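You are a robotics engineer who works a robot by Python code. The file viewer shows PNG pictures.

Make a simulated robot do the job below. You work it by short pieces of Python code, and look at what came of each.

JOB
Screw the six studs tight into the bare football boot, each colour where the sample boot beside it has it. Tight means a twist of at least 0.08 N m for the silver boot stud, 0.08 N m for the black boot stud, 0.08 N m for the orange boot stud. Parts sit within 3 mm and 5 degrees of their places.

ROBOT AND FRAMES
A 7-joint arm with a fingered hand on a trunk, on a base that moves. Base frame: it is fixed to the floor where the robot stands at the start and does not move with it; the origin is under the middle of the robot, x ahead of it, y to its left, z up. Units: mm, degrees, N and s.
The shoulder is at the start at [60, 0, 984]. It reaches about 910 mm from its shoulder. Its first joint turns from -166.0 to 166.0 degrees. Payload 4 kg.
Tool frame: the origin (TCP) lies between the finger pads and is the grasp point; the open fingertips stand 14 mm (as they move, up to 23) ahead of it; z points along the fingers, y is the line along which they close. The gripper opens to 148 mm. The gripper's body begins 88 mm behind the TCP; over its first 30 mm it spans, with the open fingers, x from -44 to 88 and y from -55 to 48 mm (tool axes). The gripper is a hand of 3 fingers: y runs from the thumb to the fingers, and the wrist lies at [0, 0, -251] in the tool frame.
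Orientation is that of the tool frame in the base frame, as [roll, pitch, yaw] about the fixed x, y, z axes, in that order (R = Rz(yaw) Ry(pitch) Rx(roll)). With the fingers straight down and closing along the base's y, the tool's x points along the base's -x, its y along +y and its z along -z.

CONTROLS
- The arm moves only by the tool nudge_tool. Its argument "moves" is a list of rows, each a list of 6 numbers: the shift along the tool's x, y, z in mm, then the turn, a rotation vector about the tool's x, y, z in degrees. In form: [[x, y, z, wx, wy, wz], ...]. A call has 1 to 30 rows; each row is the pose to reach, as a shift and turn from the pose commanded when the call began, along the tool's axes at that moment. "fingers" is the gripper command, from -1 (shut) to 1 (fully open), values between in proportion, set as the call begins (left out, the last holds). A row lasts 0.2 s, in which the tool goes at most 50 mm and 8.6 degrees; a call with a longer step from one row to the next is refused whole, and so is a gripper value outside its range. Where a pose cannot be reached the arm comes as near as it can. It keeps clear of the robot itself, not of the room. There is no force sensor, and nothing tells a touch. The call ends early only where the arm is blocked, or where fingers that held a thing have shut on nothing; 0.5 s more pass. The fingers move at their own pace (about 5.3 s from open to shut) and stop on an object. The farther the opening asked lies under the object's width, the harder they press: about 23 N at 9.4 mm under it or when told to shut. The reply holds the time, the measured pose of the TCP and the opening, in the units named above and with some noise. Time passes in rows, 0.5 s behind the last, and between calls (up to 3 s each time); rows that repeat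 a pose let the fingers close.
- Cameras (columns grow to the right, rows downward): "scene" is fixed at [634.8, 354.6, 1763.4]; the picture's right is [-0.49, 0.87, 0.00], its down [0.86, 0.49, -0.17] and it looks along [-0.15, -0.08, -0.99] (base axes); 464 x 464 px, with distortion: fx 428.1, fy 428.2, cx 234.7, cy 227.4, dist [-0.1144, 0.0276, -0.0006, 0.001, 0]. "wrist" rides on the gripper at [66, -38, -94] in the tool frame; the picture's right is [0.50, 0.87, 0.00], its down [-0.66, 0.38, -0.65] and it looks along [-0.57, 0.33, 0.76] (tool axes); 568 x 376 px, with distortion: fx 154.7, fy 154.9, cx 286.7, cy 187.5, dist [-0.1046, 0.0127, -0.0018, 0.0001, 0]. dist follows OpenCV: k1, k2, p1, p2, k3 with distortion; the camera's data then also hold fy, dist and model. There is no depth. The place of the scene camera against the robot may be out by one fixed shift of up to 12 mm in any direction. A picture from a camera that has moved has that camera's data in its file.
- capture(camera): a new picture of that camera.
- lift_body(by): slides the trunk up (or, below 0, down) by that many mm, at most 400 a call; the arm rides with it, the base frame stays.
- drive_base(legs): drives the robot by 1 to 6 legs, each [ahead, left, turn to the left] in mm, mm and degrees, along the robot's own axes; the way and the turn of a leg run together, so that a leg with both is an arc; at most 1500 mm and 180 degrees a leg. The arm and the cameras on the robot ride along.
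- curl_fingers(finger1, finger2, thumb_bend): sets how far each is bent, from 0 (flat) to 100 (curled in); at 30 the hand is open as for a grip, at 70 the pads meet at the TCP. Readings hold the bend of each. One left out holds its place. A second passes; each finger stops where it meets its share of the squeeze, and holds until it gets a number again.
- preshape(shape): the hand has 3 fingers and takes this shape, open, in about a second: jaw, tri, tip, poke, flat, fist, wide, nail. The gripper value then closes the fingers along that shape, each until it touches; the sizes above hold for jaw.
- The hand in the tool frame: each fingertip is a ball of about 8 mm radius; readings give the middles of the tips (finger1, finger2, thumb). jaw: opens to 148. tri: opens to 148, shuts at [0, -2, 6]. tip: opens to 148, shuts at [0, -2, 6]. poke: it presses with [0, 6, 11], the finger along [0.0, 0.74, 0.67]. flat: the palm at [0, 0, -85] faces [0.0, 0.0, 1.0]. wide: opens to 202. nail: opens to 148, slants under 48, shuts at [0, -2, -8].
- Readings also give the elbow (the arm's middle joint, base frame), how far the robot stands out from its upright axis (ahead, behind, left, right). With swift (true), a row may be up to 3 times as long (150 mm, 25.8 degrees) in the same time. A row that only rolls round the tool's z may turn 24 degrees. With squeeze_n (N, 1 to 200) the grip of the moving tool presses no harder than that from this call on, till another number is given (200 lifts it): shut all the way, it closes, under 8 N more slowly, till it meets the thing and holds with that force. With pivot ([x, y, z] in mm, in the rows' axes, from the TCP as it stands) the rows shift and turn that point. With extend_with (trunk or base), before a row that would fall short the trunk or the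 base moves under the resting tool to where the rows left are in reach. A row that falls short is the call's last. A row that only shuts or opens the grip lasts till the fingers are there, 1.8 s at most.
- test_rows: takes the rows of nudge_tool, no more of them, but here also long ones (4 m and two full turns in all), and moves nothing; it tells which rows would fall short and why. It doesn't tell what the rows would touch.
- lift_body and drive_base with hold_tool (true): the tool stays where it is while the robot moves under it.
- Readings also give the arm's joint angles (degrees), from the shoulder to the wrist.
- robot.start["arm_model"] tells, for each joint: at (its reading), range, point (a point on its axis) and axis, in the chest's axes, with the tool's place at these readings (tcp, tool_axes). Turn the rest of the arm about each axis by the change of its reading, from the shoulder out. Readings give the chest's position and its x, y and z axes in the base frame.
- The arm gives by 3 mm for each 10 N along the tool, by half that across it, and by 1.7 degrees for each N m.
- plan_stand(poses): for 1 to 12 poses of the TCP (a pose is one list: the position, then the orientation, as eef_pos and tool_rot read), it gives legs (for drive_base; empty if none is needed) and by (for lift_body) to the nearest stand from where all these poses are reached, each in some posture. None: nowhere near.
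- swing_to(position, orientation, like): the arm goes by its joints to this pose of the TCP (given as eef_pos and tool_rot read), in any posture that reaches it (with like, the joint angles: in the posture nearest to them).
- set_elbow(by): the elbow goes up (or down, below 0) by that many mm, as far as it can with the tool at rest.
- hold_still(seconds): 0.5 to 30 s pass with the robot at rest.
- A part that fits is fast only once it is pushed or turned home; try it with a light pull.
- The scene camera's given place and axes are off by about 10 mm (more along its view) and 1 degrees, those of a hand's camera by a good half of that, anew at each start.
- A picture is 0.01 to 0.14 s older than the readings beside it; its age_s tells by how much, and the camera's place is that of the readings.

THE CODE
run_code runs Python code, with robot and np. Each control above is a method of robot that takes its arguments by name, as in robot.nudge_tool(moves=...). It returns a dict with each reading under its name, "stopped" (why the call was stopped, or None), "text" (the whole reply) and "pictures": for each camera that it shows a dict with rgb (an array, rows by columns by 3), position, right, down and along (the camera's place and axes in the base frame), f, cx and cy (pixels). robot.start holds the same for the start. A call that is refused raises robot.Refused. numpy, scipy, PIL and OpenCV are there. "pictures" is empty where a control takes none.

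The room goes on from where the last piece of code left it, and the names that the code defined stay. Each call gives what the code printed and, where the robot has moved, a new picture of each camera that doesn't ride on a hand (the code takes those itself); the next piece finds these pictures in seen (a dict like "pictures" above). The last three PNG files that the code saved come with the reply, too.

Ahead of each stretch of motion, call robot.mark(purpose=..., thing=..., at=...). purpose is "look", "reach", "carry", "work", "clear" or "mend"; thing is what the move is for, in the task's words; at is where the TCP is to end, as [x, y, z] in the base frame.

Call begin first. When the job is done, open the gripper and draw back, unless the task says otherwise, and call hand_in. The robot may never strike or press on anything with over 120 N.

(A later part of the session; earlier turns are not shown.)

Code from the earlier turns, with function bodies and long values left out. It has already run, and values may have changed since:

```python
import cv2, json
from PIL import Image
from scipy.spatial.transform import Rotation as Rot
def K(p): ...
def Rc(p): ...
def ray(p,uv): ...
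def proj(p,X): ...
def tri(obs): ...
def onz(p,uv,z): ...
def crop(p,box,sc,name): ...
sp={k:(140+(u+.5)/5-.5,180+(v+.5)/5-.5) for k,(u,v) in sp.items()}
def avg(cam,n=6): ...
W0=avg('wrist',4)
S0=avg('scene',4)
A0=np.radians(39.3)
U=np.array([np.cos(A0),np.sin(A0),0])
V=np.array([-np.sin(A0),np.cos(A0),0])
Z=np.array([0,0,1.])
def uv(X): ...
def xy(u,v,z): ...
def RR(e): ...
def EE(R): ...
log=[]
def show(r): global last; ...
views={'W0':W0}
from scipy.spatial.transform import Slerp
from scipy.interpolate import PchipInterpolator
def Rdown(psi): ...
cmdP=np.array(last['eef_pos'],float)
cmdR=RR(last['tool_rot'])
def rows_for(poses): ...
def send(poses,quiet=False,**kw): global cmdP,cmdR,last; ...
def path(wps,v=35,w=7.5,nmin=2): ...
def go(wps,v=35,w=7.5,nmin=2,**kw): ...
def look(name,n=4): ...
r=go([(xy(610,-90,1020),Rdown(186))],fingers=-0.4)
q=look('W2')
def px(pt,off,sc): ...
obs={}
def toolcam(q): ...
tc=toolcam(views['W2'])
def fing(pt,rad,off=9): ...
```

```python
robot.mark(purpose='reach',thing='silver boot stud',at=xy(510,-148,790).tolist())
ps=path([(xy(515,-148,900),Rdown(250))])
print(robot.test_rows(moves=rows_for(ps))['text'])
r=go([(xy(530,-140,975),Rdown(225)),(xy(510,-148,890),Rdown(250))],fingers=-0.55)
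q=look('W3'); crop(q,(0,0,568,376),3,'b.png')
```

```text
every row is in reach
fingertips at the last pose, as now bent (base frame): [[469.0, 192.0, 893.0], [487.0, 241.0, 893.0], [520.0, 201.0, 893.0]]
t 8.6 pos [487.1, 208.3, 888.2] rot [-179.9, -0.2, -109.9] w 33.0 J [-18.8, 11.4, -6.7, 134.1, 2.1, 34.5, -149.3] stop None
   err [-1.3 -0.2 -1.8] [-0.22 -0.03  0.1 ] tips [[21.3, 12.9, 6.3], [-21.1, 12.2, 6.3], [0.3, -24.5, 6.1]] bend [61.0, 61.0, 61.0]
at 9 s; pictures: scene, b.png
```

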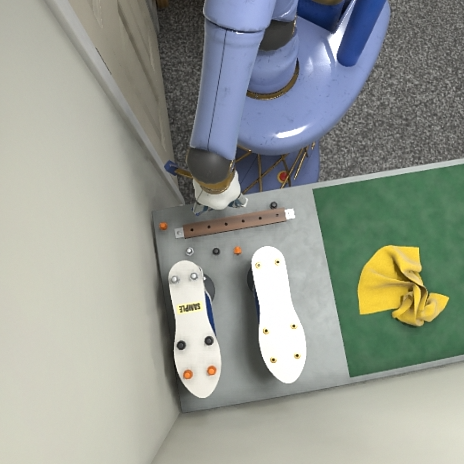

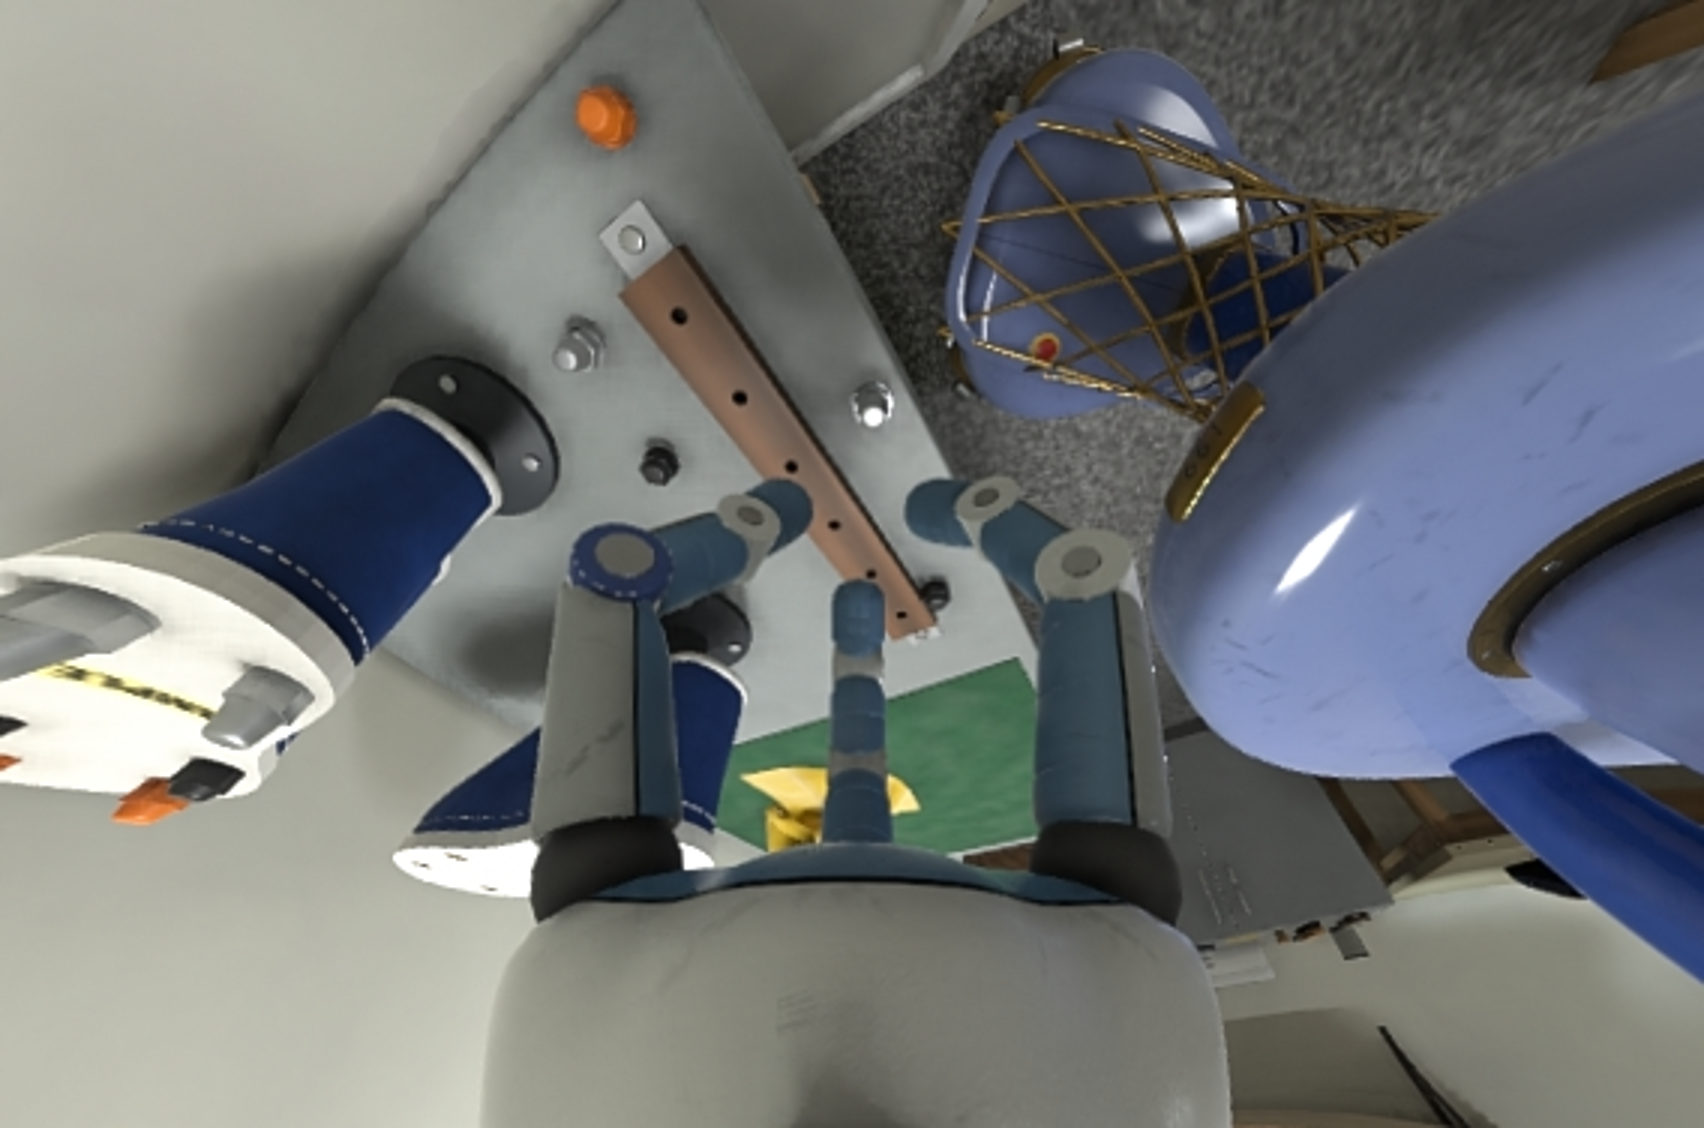

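```python
from scipy.optimize import least_squares
obs['W3']={k:px(v,(0,0),3) for k,v in dict(r1=(679,316),r2=(739,398),r3=(791,467),r4=(834,525),r5=(870,574),r6=(901,615),gfl=(1017,657)).items()}
views['S0']=S0
obs['S0']={k:px(v,(150,190),8) for k,v in dict(r1=(335,318),r2=(471,295),r3=(608,272),r4=(745,247),r5=(881,225),r6=(1017,202)).items()}
for k in('h1','h2','m1','m2','t1','t2'): obs['S0'][k]=np.array(sp[k])
obs['S0']['gfl']=px((937,567),(0,0),3);obs['S0']['gbl']=px((1051,1131),(0,0),3)
obs['W0']['gfl']=px((804,517),(100,0),4);obs['W0']['gbl']=px((841,853),(100,0),4)
for n in obs:
    for k in('o1','o2','k1','k2','s1','cfl'): obs[n].pop(k,None)
def blob(q,c,rad,ch=0):
    I=q['flt'][...,ch]; c=np.array(c,float)
    yy,xx=np.mgrid[:I.shape[0],:I.shape[1]]
    for _ in range(4):
        d=np.hypot(xx-c[0],yy-c[1]); ring=(d>rad)&(d<rad+1.5); m=d<=rad
        bg=np.median(I[ring]); wv=np.clip(bg-I[m],0,None); wv=np.clip(wv-0.15*wv.max(),0,0.6*wv.max())
        c=np.array([(wv*xx[m]).sum(),(wv*yy[m]).sum()])/wv.sum()
    return c
for n in obs:
    for k in obs[n]:
        if k[0]=='r': c=blob(views[n],obs[n][k],{'W3':3.8,'W2':3}.get(n,2.2),0)
        elif k[0] in 'hmt': c=blob(views[n],obs[n][k],{'S0':4.5,'W2':5.5}.get(n,3.2),2)
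        else: continue
        if np.linalg.norm(c-obs[n][k])>0.6: print(n,k,c-obs[n][k])
        else: obs[n][k]=c
def corr(q,d):
    R=Rc(q); t=dict(q); t['position']=q['position']+R@d[:3]; R2=R@Rot.from_rotvec(d[3:6],degrees=True).as_matrix()
    t['right'],t['down'],t['along']=R2.T
    if len(d)>6:
        t['f']=q['f']*(1+d[6]/100); t['fy']=q['fy']*(1+d[6]/100); t['cx']=q['cx']+d[7]; t['cy']=q['cy']+d[8]
    return t
def BA(intr=0.001,sp_=0.4,sr=0.08,verbose=True,extra=None):
    global dW,dS,PT,dV
    names=list(obs); keys=sorted({k for n in obs for k in obs[n] if sum(k in obs[m] for m in obs)>1})
    X0=np.array([tri([(views[n],obs[n][k]) for n in obs if k in obs[n]])[0] for k in keys])
    nv=len(names)
    def un(x): return x[:9],x[9:15],x[15:15+6*nv].reshape(-1,6),x[15+6*nv:].reshape(-1,3)
    def f(x,rep=False):
        dw,ds,dv,X=un(x); res=[dw[:3]/6,dw[3:6]/.6,dw[6:]/intr,ds[:3]/15,ds[3:]/1,dv[:,:3].ravel()/sp_,dv[:,3:].ravel()/sr]
        for i,n in enumerate(names):
            ks=[k for k in obs[n] if k in keys]
            if not ks: continue
            c=corr(corr(views[n],dv[i]),ds if n[0]=='S' else dw)
            e=proj(c,X[[keys.index(k) for k in ks]])-np.array([obs[n][k] for k in ks])
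            if rep: print(n,len(ks),'rms %.2f max %.2f'%(np.sqrt((e**2).mean()),abs(e).max()),ks[abs(e).max(1).argmax()],dv[i])
            res.append((e/np.array([.5 if k[0]=='g' else .15 for k in ks])[:,None]).ravel())
        if extra: res.append(extra(dw,dict(zip(keys,X))))
        return np.concatenate(res)
    s=least_squares(f,np.r_[np.zeros(15+6*nv),X0.ravel()],loss='soft_l1',f_scale=2,x_scale='jac')
    dW,dS,dv,X=un(s.x); PT=dict(zip(keys,X)); dV=dict(zip(names,dv))
    sd=np.sqrt(np.diag(np.linalg.inv(s.jac.T@s.jac)))
    print('cost',s.cost,'dW',dW,'sd',sd[:9],'dS',dS)
    if verbose:
        f(s.x,True)
        for k,e in zip(keys,un(sd)[3]): print(k,uv(PT[k]),e)
BA(1.0,verbose=False);BA()
crop(seen['scene'],(140,120,280,240),8,'a.png');crop(views['W3'],(170,15,320,170),7,'b.png')
```

```text
W0 t1 [-0.96  1.54]
W3 r5 [-0.63  3.17]
S0 h1 [-0.58  0.23]
S0 h2 [-0.68  0.08]
S0 m1 [-0.4   0.55]
cost 23.57891917085918 dW [ 0.85 -7.47 -7.85  0.4   0.21 -0.34 -0.29 -0.41 -0.85] sd [1.58 4.65 5.42 0.28 0.27 0.29 0.6  0.62 0.81] dS [ 1.3  16.85  3.39  0.03 -1.38 -0.78]
cost 24.379150653149903 dW [ 1.17 -7.36 -8.58  0.19  0.25 -0.43 -0.   -0.   -0.  ] sd [1.46 4.73 5.42 0.18 0.17 0.28 0.   0.   0.  ] dS [ 2.54 15.86  6.38 -0.02 -1.49 -0.79]
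W0 13 rms 0.16 max 0.39 gbl [ 0.15  0.23  0.18 -0.11  0.07 -0.02]
W1 14 rms 0.11 max 0.35 gfl [-0.1  -0.05 -0.26  0.03 -0.04  0.  ]
W2 11 rms 0.14 max 0.44 gbl [-0.02 -0.06 -0.11  0.04 -0.02  0.01]
W3 7 rms 0.10 max 0.29 gfl [-0.02 -0.14  0.15  0.02 -0.   -0.  ]
S0 14 rms 0.10 max 0.22 gbl [ 0.    0.01  0.   -0.   -0.01 -0.  ]
gbl [932.17  78.59 773.05] [2.33 2.15 7.91]
gfl [495.48  70.6  771.29] [1.47 1.64 7.34]
h1 [665.02 -91.34 920.49] [1.13 0.85 7.16]
h2 [664.45 -53.17 921.  ] [1.2  0.85 7.18]
m1 [791.02 -96.99 920.61] [1.29 1.07 7.25]
m2 [791.43 -43.37 919.21] [1.39 1.05 7.23]
r1 [ 549.75 -224.17  782.94] [0.93 1.04 7.23]
r2 [ 549.07 -184.06  783.01] [0.92 1.05 7.21]
r3 [ 548.21 -144.04  782.89] [0.94 1.07 7.19]
r4 [ 547.46 -103.93  783.09] [0.99 1.1  7.18]
r5 [547.   -64.04 783.34] [1.05 1.15 7.18]
r6 [546.34 -23.92 783.41] [1.12 1.21 7.18]
t1 [847.87 -92.47 919.74] [1.42 1.22 7.3 ]
t2 [847.14 -46.38 919.44] [1.5  1.2  7.27]
at 9 s; pictures: a.png, b.png
```

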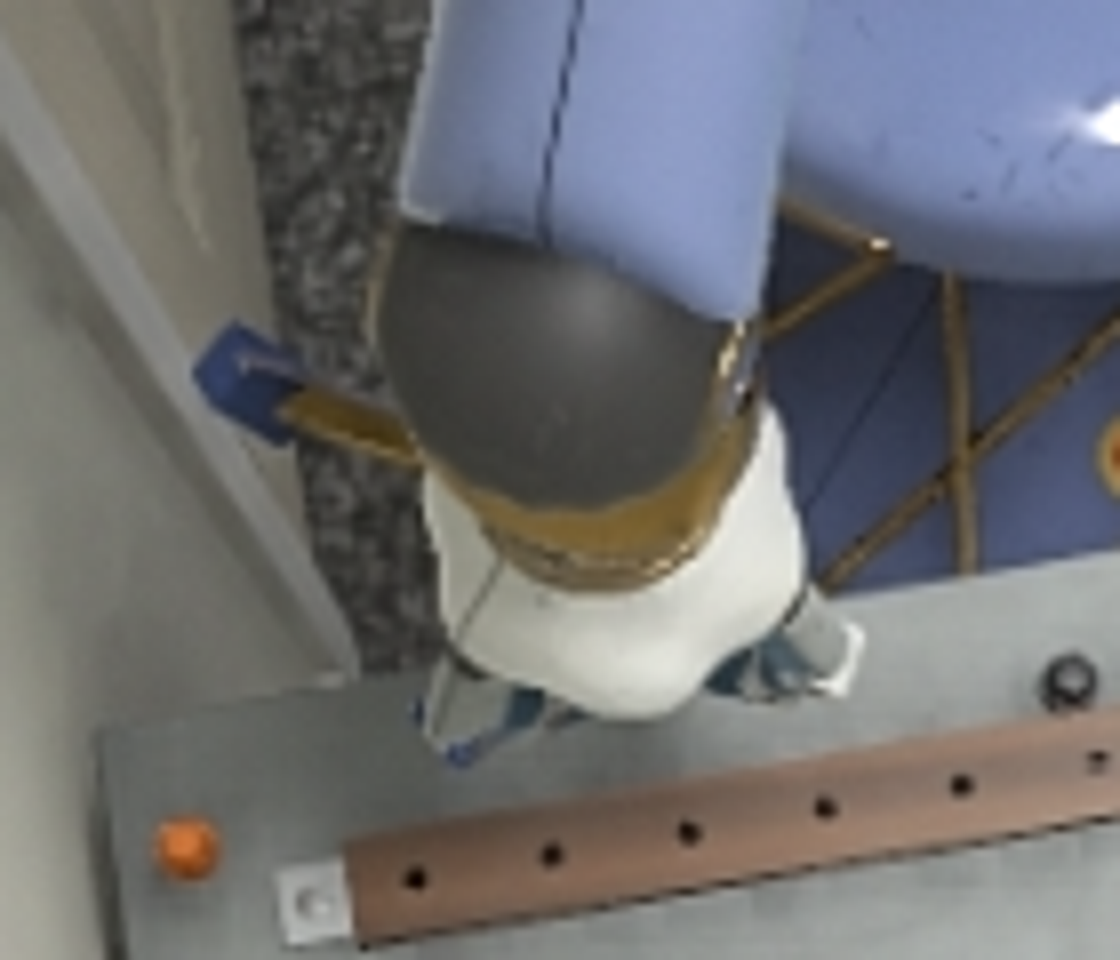

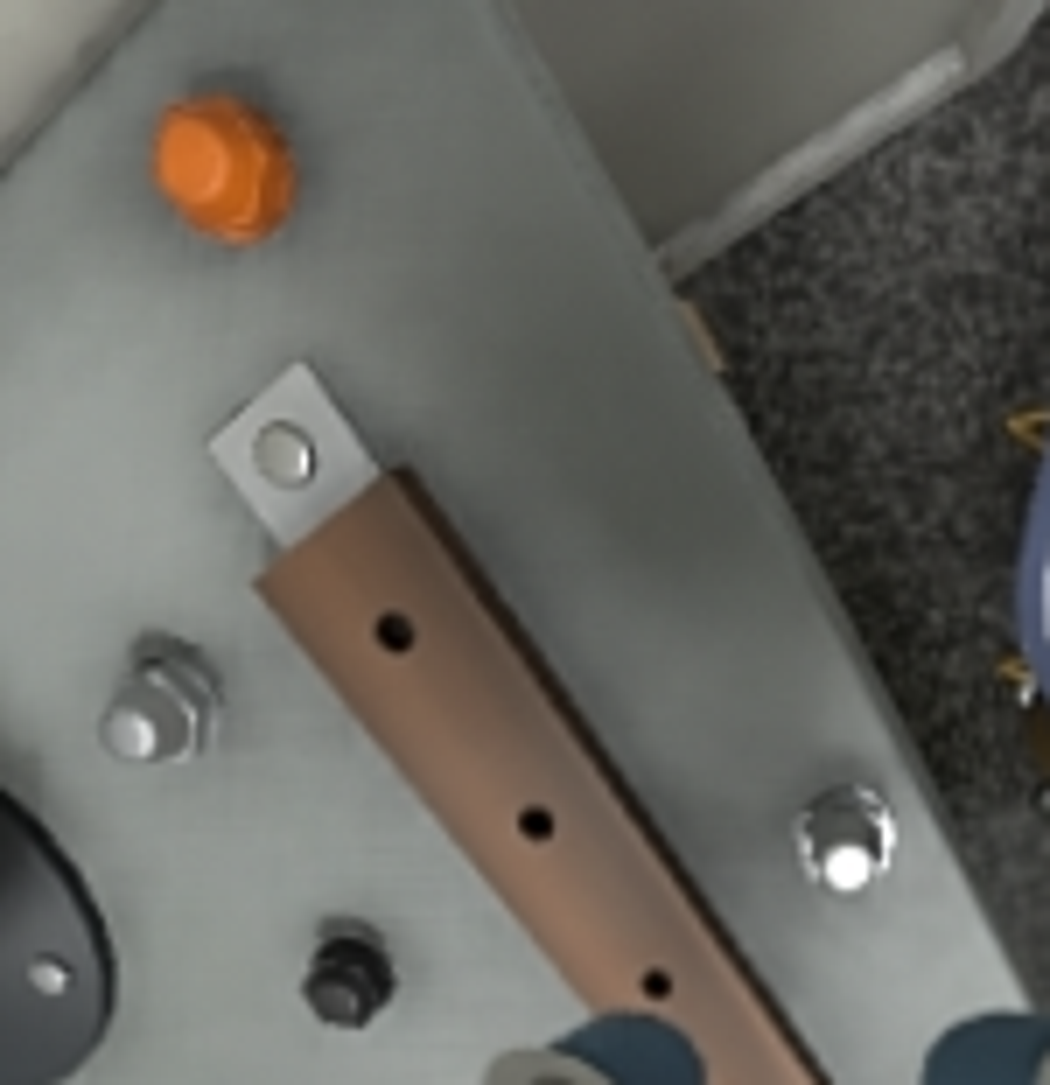

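```python
views['W0']['read']={k:v for k,v in robot.start.items() if k!='pictures'}; views['W1']['read']=log[1]
for n in('W0','W1','W2','W3'):
    t=toolcam(views[n]); print(t['position'],np.round(t['right'],4).tolist(),np.round(t['along'],4).tolist())
TC=dict(toolcam(views['W3'])); TC['position']=np.array([66.1,-38.2,-93.6]); TC['right']=np.array([.5,.8660,0]);TC['along']=np.array([-.654*.866,.654*.5,.7565]);TC['down']=np.cross(TC['along'],TC['right'])
def sph(c,X,r,n=40):
    d=X-c['position'];L=np.linalg.norm(d);d/=L; a=np.cross(c['down'],d);a/=np.linalg.norm(a);b=np.cross(d,a); th=np.arange(n)/n*2*np.pi
    rr=r*L/np.sqrt(L*L-r*r)
    return X+rr*(np.outer(np.cos(th),a)+np.outer(np.sin(th),b))
def overlay(q,box,sc,pts=None,gamma=1.0,col=(255,0,0)):
    I=(255*(q['flt']/255)**gamma).astype(np.uint8)
    im=np.array(Image.fromarray(I).crop(box).resize(((box[2]-box[0])*sc,(box[3]-box[1])*sc),Image.BICUBIC))
    if pts is not None:
        for a in (np.array(pts)-box[:2]+.5)*sc-.5: cv2.circle(im,(int(round(a[0])),int(round(a[1]))),1,col,-1)
    return im
ims=[]
for n in('W2','W3'):
    c=corr(TC,dW); pts=np.vstack([proj(c,sph(c,np.array(X,float),8)) for X in views[n]['read']['fingertips']])
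    ims.append(overlay(views[n],(230,145,345,235),7,pts,.7))
c=corr(TC,dW); pts=np.vstack([proj(c,sph(c,np.array(X,float),8)) for X in views['W1']['read']['fingertips']])
im2=overlay(views['W1'],(170,120,400,260),7,pts,.7)
Image.fromarray(np.vstack([np.hstack(ims),im2])).save('a.png')
```

```text
[ 66.64 -38.96 -92.75] [0.4991, 0.8666, -0.0009] [-0.5657, 0.3266, 0.7572]
[ 66.47 -38.2  -92.63] [0.4984, 0.867, -0.0009] [-0.5665, 0.3265, 0.7567]
[ 66.99 -40.06 -93.77] [0.4993, 0.8664, 0.0] [-0.5664, 0.3264, 0.7568]
[ 67.23 -38.63 -94.7 ] [0.4998, 0.8661, 0.0024] [-0.5683, 0.3259, 0.7555]
at 9 s; pictures: a.png
```

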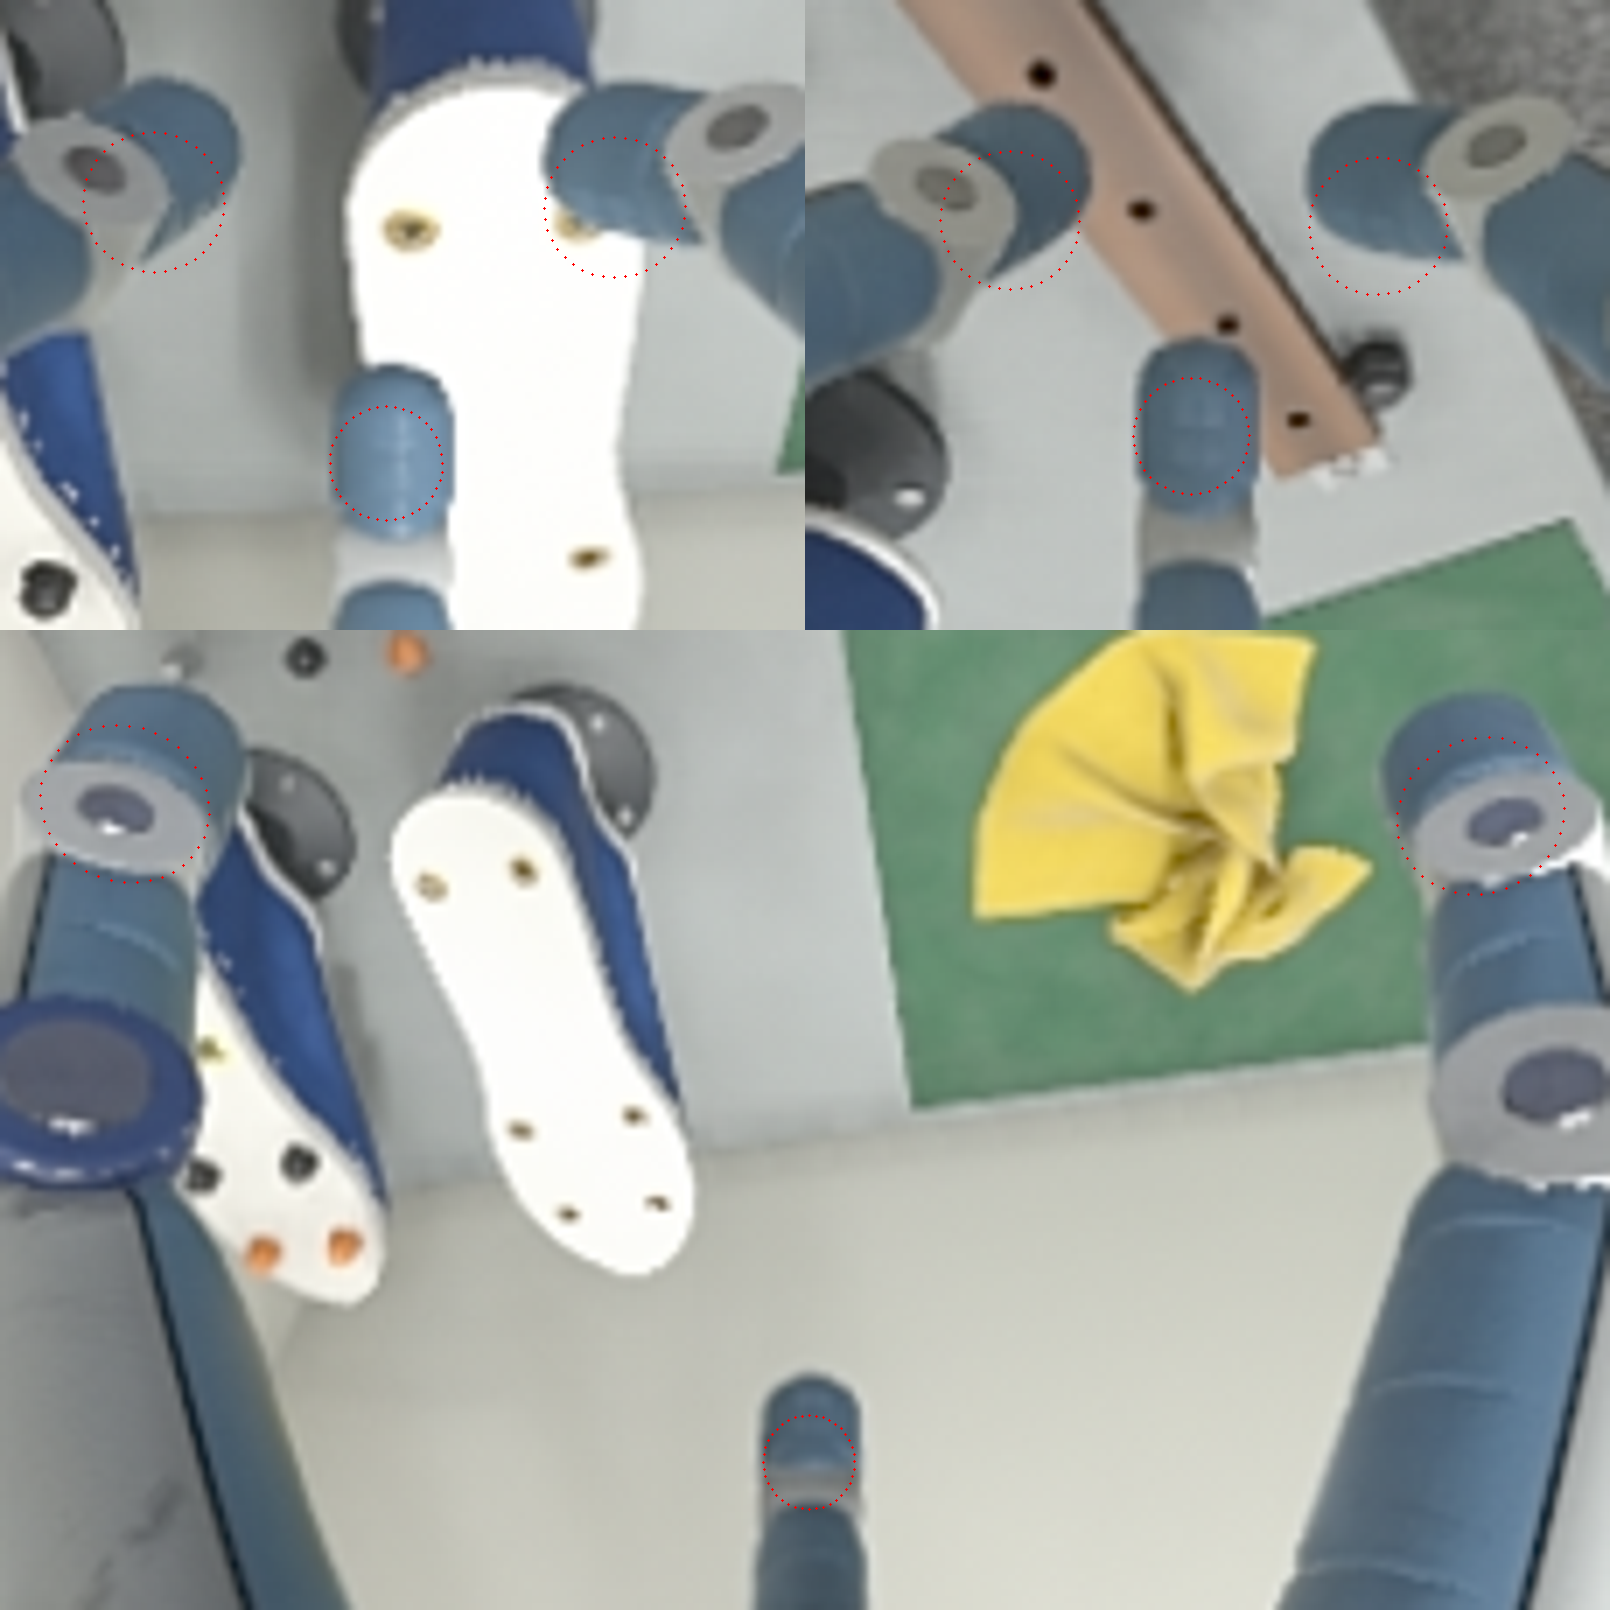

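```python
from scipy.ndimage import map_coordinates, gaussian_filter
def samp(q,P): 
    P=np.asarray(P); return np.stack([map_coordinates(q['flt'][...,c],[P[...,1],P[...,0]],order=3,mode='nearest') for c in range(3)],-1)
def edges(q,P,N,rng=2.5):
    s=np.arange(-rng,rng+.01,.1); G=P[:,None]+N[:,None]*s[None,:,None]
    I=samp(q,G); g=np.linalg.norm(gaussian_filter(I,(0,4,0),order=(0,1,0),mode='nearest'),axis=2)*10
    i=g.argmax(1); ok=(i>2)&(i<len(s)-3)
    return G[np.arange(len(P)),i],g.max(1)*ok
TC['position']=np.array([66.4,-38.4,-93.6])
d0=dW.copy(); d0[:3]+=Rc(TC).T@np.array([0,0,7.5])
rngs={'W2':[(110,260),(195,345),(260,400)],'W3':[(110,260),(195,345),(260,400)],'W1':[(190,320),(190,350),(230,350)],'W0':[(190,320),(190,350),(230,350)]}
tipE=[]
for n,rg in rngs.items():
    c=corr(TC,d0)
    for i,X in enumerate(views[n]['read']['fingertips']):
        X=np.array(X,float); P=proj(c,sph(c,X,8.3,36)); C=proj(c,X)[0]; idx=np.arange(rg[i][0]//10,rg[i][1]//10+1)%36
        N=P-C;N/=np.linalg.norm(N,axis=1)[:,None]; E,g=edges(views[n],P[idx],N[idx],3.5)
        tipE.append((n,i,E[g>8]))
FD=np.array([[.8660,.5,0],[-.8660,.5,0],[0,-1,0]])
tipN=[np.array([Rc(TC).T@ray(TC,e)[1] for e in E]) for _,_,E in tipE]
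def tipX(n,i):
    T=np.array(views[n]['read']['fingertips']); return FD[i]*np.mean((T*FD).sum(1))+[0,0,6.05]
def tipres(dw,r=8.3,rt=None):
    c=corr(TC,dw);R=Rc(c);out=[]
    for (n,i,E),Nn in zip(tipE,tipN):
        out.append(np.linalg.norm(np.cross(Nn@R.T,tipX(n,i)-c['position']),axis=1)-(rt if (i==2 and rt) else r))
    return out
s=least_squares(lambda x:np.concatenate(tipres(x[:6],x[6],x[7])),np.r_[d0[:6],8,8],loss='soft_l1',f_scale=.3); print(s.x,np.std(s.fun))
for t,e in zip(tipE,tipres(s.x[:6],s.x[6],s.x[7])): print(t[:2],e.round(1))
ims=[]
c=corr(TC,s.x[:6])
for n in('W2','W3'):
    pts=np.vstack([proj(c,sph(c,tipX(n,i),s.x[6])) for i in range(3)])
    ims.append(overlay(views[n],(230,145,345,235),7,pts,.7))
pts=np.vstack([proj(c,sph(c,tipX('W1',i),s.x[6])) for i in range(3)])
im2=overlay(views['W1'],(170,120,400,260),7,pts,.7)
Image.fromarray(np.vstack([np.hstack(ims),im2])).save('a.png')
def ex(dw,X):
    e=np.concatenate(tipres(dw,8.3)); return np.r_[(e-e.mean())/.6,e.mean()/.3]
obs['W3']['r5']=blob(views['W3'],obs['W3']['r5'],2.2)
BA(extra=ex)
```

```text
[ -3.4  -12.87  -2.39   0.77   1.93   0.42   9.91   9.61] 1.4918309229001092
('W2', 0) [-2.  -0.4  0.2  2.3  2.1 -0.4 -2.1 -2.4]
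('W2', 1) [-0.8 -0.1  0.9  2.2  3.7  0.4  0.   2.2 -1.6 -2.7  1.9  2.   0.8]
('W2', 2) [-0.4  2.7  1.1 -0.7 -1.8 -2.2 -3.   0.1 -3.3 -0.  -0.3 -0.6 -0.7]
('W3', 0) [-2.3 -0.1 -0.4 -0.5 -0.3  0.2  1.   1.5  0.1  0.2  2.2 -2.2 -2.4]
('W3', 1) [-1.  -0.3  0.6  2.   3.5 -0.2 -0.3 -0.4 -0.2 -0.2  2.7  1.6  0.3]
('W3', 2) [ 3.4  2.2  0.1 -1.6  0.1  0.3  0.6  0.7]
('W1', 0) [-0.1  0.7  0.5  0.  -0.3 -0.4 -0.7  0.9  0.9  0.8 -1.1  0.1 -0.2 -0.4]
('W1', 1) [-0.7  0.   1.2  3.2  4.1 -0.6 -0.5 -0.5 -0.4 -0.1 -0.   0.3  3.7  3.9  2.1  1.   0.1]
('W1', 2) [-0.   0.5  0.1 -0.   0.1  0.3 -1.5 -1.4 -1.4 -1.5 -2.   1.5  1.1]
('W0', 0) [ 0.3  0.7  0.5  0.1 -0.3 -0.5 -0.8 -0.8  0.9 -0.7 -0.4 -0.2 -0.3 -0.3]
('W0', 1) [-0.8  0.   1.   3.6  4.1 -1.1 -1.5 -1.5 -1.5 -1.5 -1.2 -1.  -0.1  3.7  2.3  0.9  0.1]
('W0', 2) [-0.2  0.2  1.4  0.2  0.1  0.4  0.7  1.   1.2 -1.5 -2.  -2.5]
cost 1264.6631899220286 dW [-0.7   7.57 -9.22  1.41  0.76 -0.33 -0.   -0.   -0.  ] sd [0.46 1.13 0.53 0.13 0.14 0.12 0.   0.   0.  ] dS [ 2.49 36.    5.52  1.17 -1.25 -1.02]
W0 13 rms 0.19 max 0.67 gfl [ 0.08  0.54  0.11 -0.47  0.04 -0.09]
W1 14 rms 0.11 max 0.43 gbl [-0.1   0.1   0.01 -0.05 -0.03 -0.01]
W2 11 rms 0.21 max 0.60 gbl [ 1.64 -1.83 -0.09  0.13  0.14  0.08]
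W3 7 rms 0.19 max 0.48 gfl [-0.44 -0.33 -0.58  0.   -0.07  0.06]
S0 14 rms 0.14 max 0.44 gbl [ 0.    0.02  0.    0.01 -0.01 -0.01]
gbl [929.73  81.93 778.79] [1.75 2.14 2.86]
gfl [496.84  73.31 780.8 ] [1.   1.08 2.02]
h1 [668.81 -88.89 928.15] [0.72 0.72 1.34]
h2 [668.06 -50.96 928.59] [0.74 0.71 1.38]
m1 [793.52 -93.84 926.13] [0.93 0.9  1.39]
m2 [793.78 -40.77 924.89] [0.9  0.89 1.24]
r1 [ 552.44 -219.02  794.09] [0.67 0.8  1.61]
r2 [ 551.52 -179.45  794.19] [0.62 0.81 1.51]
r3 [ 550.47 -140.03  793.86] [0.61 0.81 1.44]
r4 [ 549.59 -100.47  793.62] [0.6  0.8  1.37]
r5 [548.89 -60.89 793.45] [0.62 0.8  1.33]
r6 [548.23 -21.2  792.97] [0.66 0.82 1.38]
t1 [849.71 -89.15 924.49] [1.04 1.01 1.43]
t2 [848.94 -43.53 923.93] [1.01 1.01 1.26]
at 9 s; pictures: a.png
```

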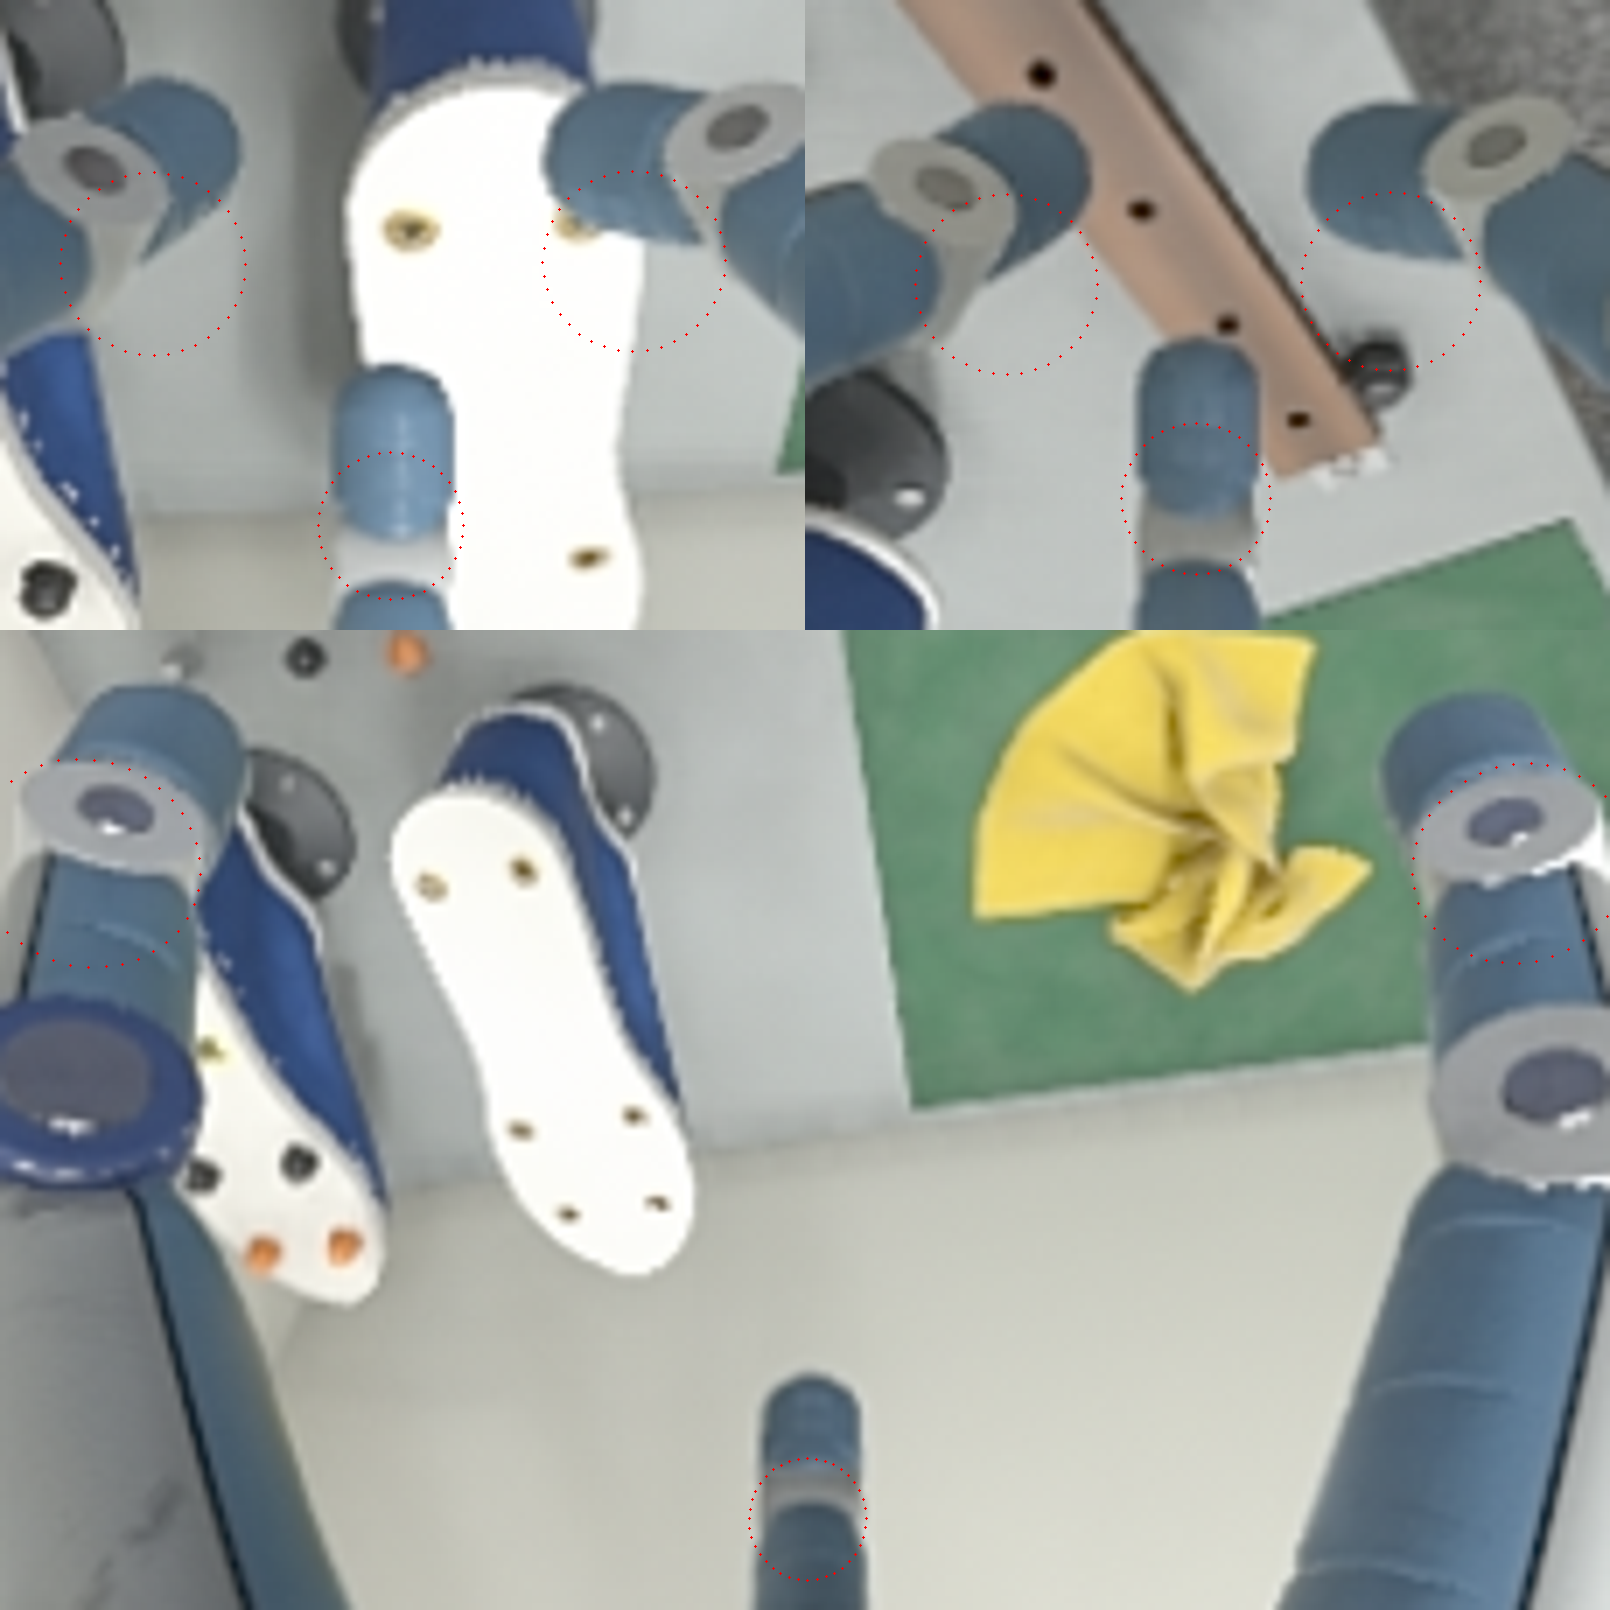

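```python
d0=np.array([1.17,-7.36,-8.58,.19,.25,-.43]); d0[:3]+=Rc(TC).T@np.array([0,0,-8.5])
for it in range(2):
    tipE=[]
    for n,rg in rngs.items():
        c=corr(TC,d0)
        for i in range(3):
            X=tipX(n,i); P=proj(c,sph(c,X,8.8,36)); C=proj(c,X)[0]; idx=np.arange(rg[i][0]//10,rg[i][1]//10+1)%36
            N=P-C;N/=np.linalg.norm(N,axis=1)[:,None]; E,g=edges(views[n],P[idx],N[idx],3)
            tipE.append((n,i,E[g>8]))
    tipN=[np.array([Rc(TC).T@ray(TC,e)[1] for e in E]) for _,_,E in tipE]
    s=least_squares(lambda x:np.concatenate(tipres(x[:6],x[6],x[7])),np.r_[d0[:6],8,8],loss='soft_l1',f_scale=.3); print(s.x,np.std(s.fun)); d0=s.x[:6]
for t,e in zip(tipE,tipres(s.x[:6],s.x[6],s.x[7])): print(t[:2],e.round(1))
def ex(dw,X):
    e=np.concatenate(tipres(dw,8.8)); return np.r_[(e-e.mean())/1.0,e.mean()/.5]
BA(extra=ex)
print(np.concatenate(tipres(dW,0)).mean(),corr(TC,dW)['position'])
ims=[]
c=corr(TC,dW)
for n in('W2','W3'):
    pts=np.vstack([proj(c,sph(c,tipX(n,i),s.x[6])) for i in range(3)])
    ims.append(overlay(views[n],(230,145,345,235),7,pts,.7))
pts=np.vstack([proj(c,sph(c,tipX('W1',i),s.x[6])) for i in range(3)])
im2=overlay(views['W1'],(170,120,400,260),7,pts,.7)
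Image.fromarray(np.vstack([np.hstack(ims),im2])).save('a.png')
```

```text
[  0.54  -0.36 -12.71   0.51   0.17  -0.57   8.69   8.3 ] 0.4687603132195073
[  0.64  -0.34 -12.56   0.52   0.12  -0.59   8.73   8.26] 0.49733342083980187
('W2', 0) [ 1.3  2.1  2.1 -0.3 -0.1 -0.1  0.   0.1 -0.1 -0.1  0.1  0.1  0.  -0.   1.5  0.2]
('W2', 1) [ 0.4  0.3  0.4 -1.8 -1.9  2.3 -0.  -0.2 -0.3 -0.2 -0.3 -0.1  0.2  0.4  0.  -0.1]
('W2', 2) [ 1.   0.5  0.4  0.1  0.2  0.   0.1 -0.1 -0.1 -0.4 -0.3 -0.5 -0.5 -0.5 -0.3]
('W3', 0) [-0.3 -0.5 -0.2 -0.2 -0.2 -0.1 -0.1 -0.2 -0.2 -0.2  0.1  0.   0.1  0.1 -0.   0.1]
('W3', 1) [-0.   0.1 -0.   0.2 -0.1 -0.4 -0.7 -0.6 -0.4 -0.6  0.6  1.1 -0.   0.1  0.   0.3]
('W3', 2) [ 0.6  0.3  2.3  0.1  0.   0.   0.  -0.2  0.   0.   0.   0.1  0.   0.1  0.1]
('W1', 0) [ 0.1  0.1  0.1  0.1 -0.  -0.1 -0.2 -0.2 -0.3 -0.3 -0.1  0.   0.2  0. ]
('W1', 1) [ 0.2  0.3  0.3  0.1  0.  -0.1  0.   0.1  0.  -0.1 -0.  -0.2 -0.   0.3  0.2  0.4  0.2]
('W1', 2) [ 0.5  0.1 -0.3 -0.4  1.7 -0.3 -0.1 -0.  -0.   0.1  0.  -0.   0.6]
('W0', 0) [ 0.2  0.1  0.1  0.1  0.   0.  -0.1 -0.1 -0.4 -0.4 -0.3 -0.2  0.1 -0. ]
('W0', 1) [-0.   0.3  0.1  0.1 -0.1 -0.2 -0.1  0.  -0.1 -0.3  0.1 -0.2 -0.   0.3  0.2  0.3  0.2]
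('W0', 2) [ 0.4  0.  -0.3 -0.4 -0.4 -0.2 -0.2 -0.1 -0.   0.  -0.1  0.2 -0. ]
cost 47.77474201421326 dW [  0.23  -1.02 -12.55   0.29   0.32  -0.32  -0.    -0.    -0.  ] sd [0.35 0.33 0.37 0.1  0.12 0.1  0.   0.   0.  ] dS [ 1.04 18.26  1.63  0.14 -1.37 -0.76]
W0 13 rms 0.15 max 0.33 gbl [ 0.17  0.3   0.24 -0.15  0.09 -0.03]
W1 14 rms 0.11 max 0.31 gfl [-0.13 -0.04 -0.23  0.03 -0.05  0.  ]
W2 11 rms 0.13 max 0.47 gbl [ 0.28 -0.25 -0.22  0.08  0.03  0.04]
W3 7 rms 0.07 max 0.13 r6 [-0.24 -0.26 -0.01  0.03 -0.04  0.  ]
S0 14 rms 0.10 max 0.27 gbl [ 0.    0.01  0.    0.   -0.01 -0.  ]
gbl [932.06  78.09 781.05] [1.6  2.07 2.69]
gfl [496.82  70.69 779.15] [0.88 0.96 1.6 ]
h1 [666.08 -91.49 927.82] [0.63 0.57 0.98]
h2 [665.54 -53.38 928.37] [0.65 0.58 1.05]
m1 [791.65 -97.15 927.88] [0.84 0.76 1.13]
m2 [792.12 -43.72 926.48] [0.78 0.79 0.93]
r1 [ 550.74 -223.23  790.97] [0.58 0.58 1.3 ]
r2 [ 550.1  -183.33  791.04] [0.52 0.6  1.15]
r3 [ 549.28 -143.51  790.88] [0.51 0.62 1.05]
r4 [ 548.58 -103.57  791.01] [0.51 0.63 0.96]
r5 [548.03 -63.72 791.32] [0.52 0.65 0.92]
r6 [547.54 -23.79 791.19] [0.55 0.67 0.91]
t1 [848.28 -92.69 927.01] [0.95 0.87 1.19]
t2 [847.63 -46.77 926.59] [0.89 0.89 0.99]
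8.679012177941251 [  74.29  -42.69 -102.43]
at 9 s; pictures: a.png
```

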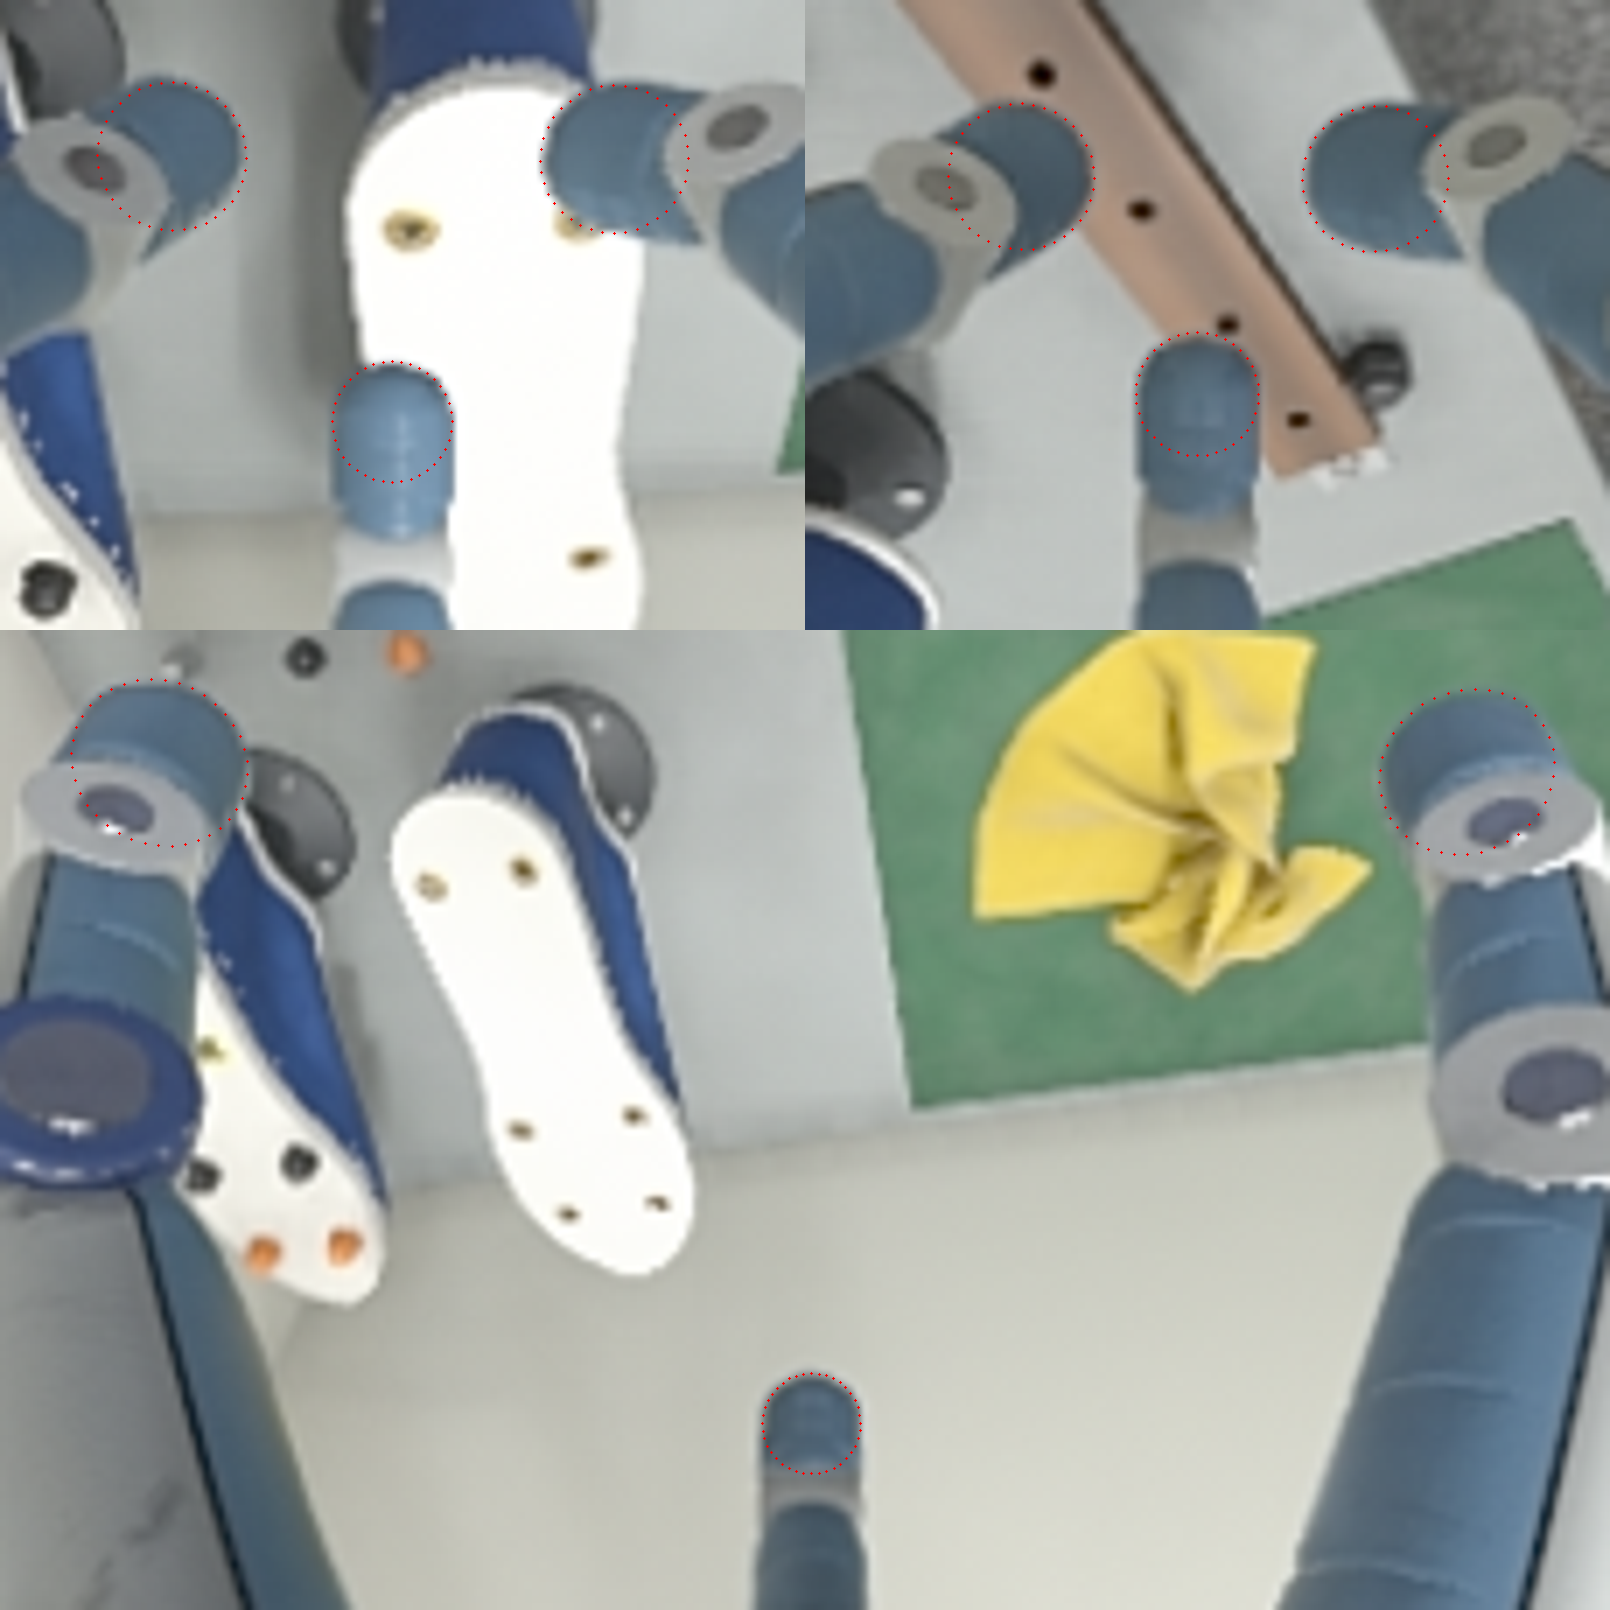

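```python
def C(n): 
    q=views[n]
    if n in dV: q=corr(q,dV[n])
    return corr(q,dS if n[0]=='S' else dW)
tops={'W2':{k:px(v,(160,40),8) for k,v in dict(s1=(695,104),s2=(439,611),k2=(684,622),o1=(155,343),k1=(1293,187)).items()},
'W3':{k:px(v,(170,15),7) for k,v in dict(s1=(848,866),s2=(130,735),k2=(335,994),o1=(190,163)).items()},
'S0':{k:px(v,(150,190),8) for k,v in dict(s1=(556,108),s2=(313,484),k2=(529,487),o1=(103,283),k1=(991,116)).items()}}
tops['W3']['k1']=px((1382-805,381),(230,145),7)
ST={}
for k in tops['S0']:
    X,e=tri([(C(n),tops[n][k]) for n in tops]); ST[k]=X; print(k,uv(X),e)
Image.fromarray(overlay(views['W3'],(0,170,130,285),10,None,.8)).save('a.png')
r=go([(ST['s1']+[1,0,32],Rdown(250))])
q=look('W4'); Image.fromarray(overlay(q,(130,20,370,230),6,None,.8)).save('b.png')
```

```text
s1 [ 501.06 -150.84  800.48] [0.3, 0.5, 0.6]
s2 [ 598.45 -235.22  801.58] [0.6, 0.6, 0.5]
k2 [ 608.15 -175.52  794.08] [0.3, 0.8, 0.7]
o1 [ 531.28 -287.79  797.32] [0.6, 0.9, 0.3]
k1 [522.01 -26.55 791.23] [1.0, 0.3, 0.8]
t 9.4 pos [482.4, 200.4, 830.5] rot [-179.9, -0.1, -110.0] w 33.0 J [-16.0, 20.2, -5.0, 137.1, 4.1, 22.8, -152.1] stop None
   err [-1.88 -0.23 -1.98] [-0.13 -0.06  0.  ] tips [[21.3, 12.9, 6.3], [-21.1, 12.2, 6.3], [0.3, -24.5, 6.1]] bend [61.0, 61.0, 61.0]
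at 9 s; pictures: scene, a.png, b.png
```

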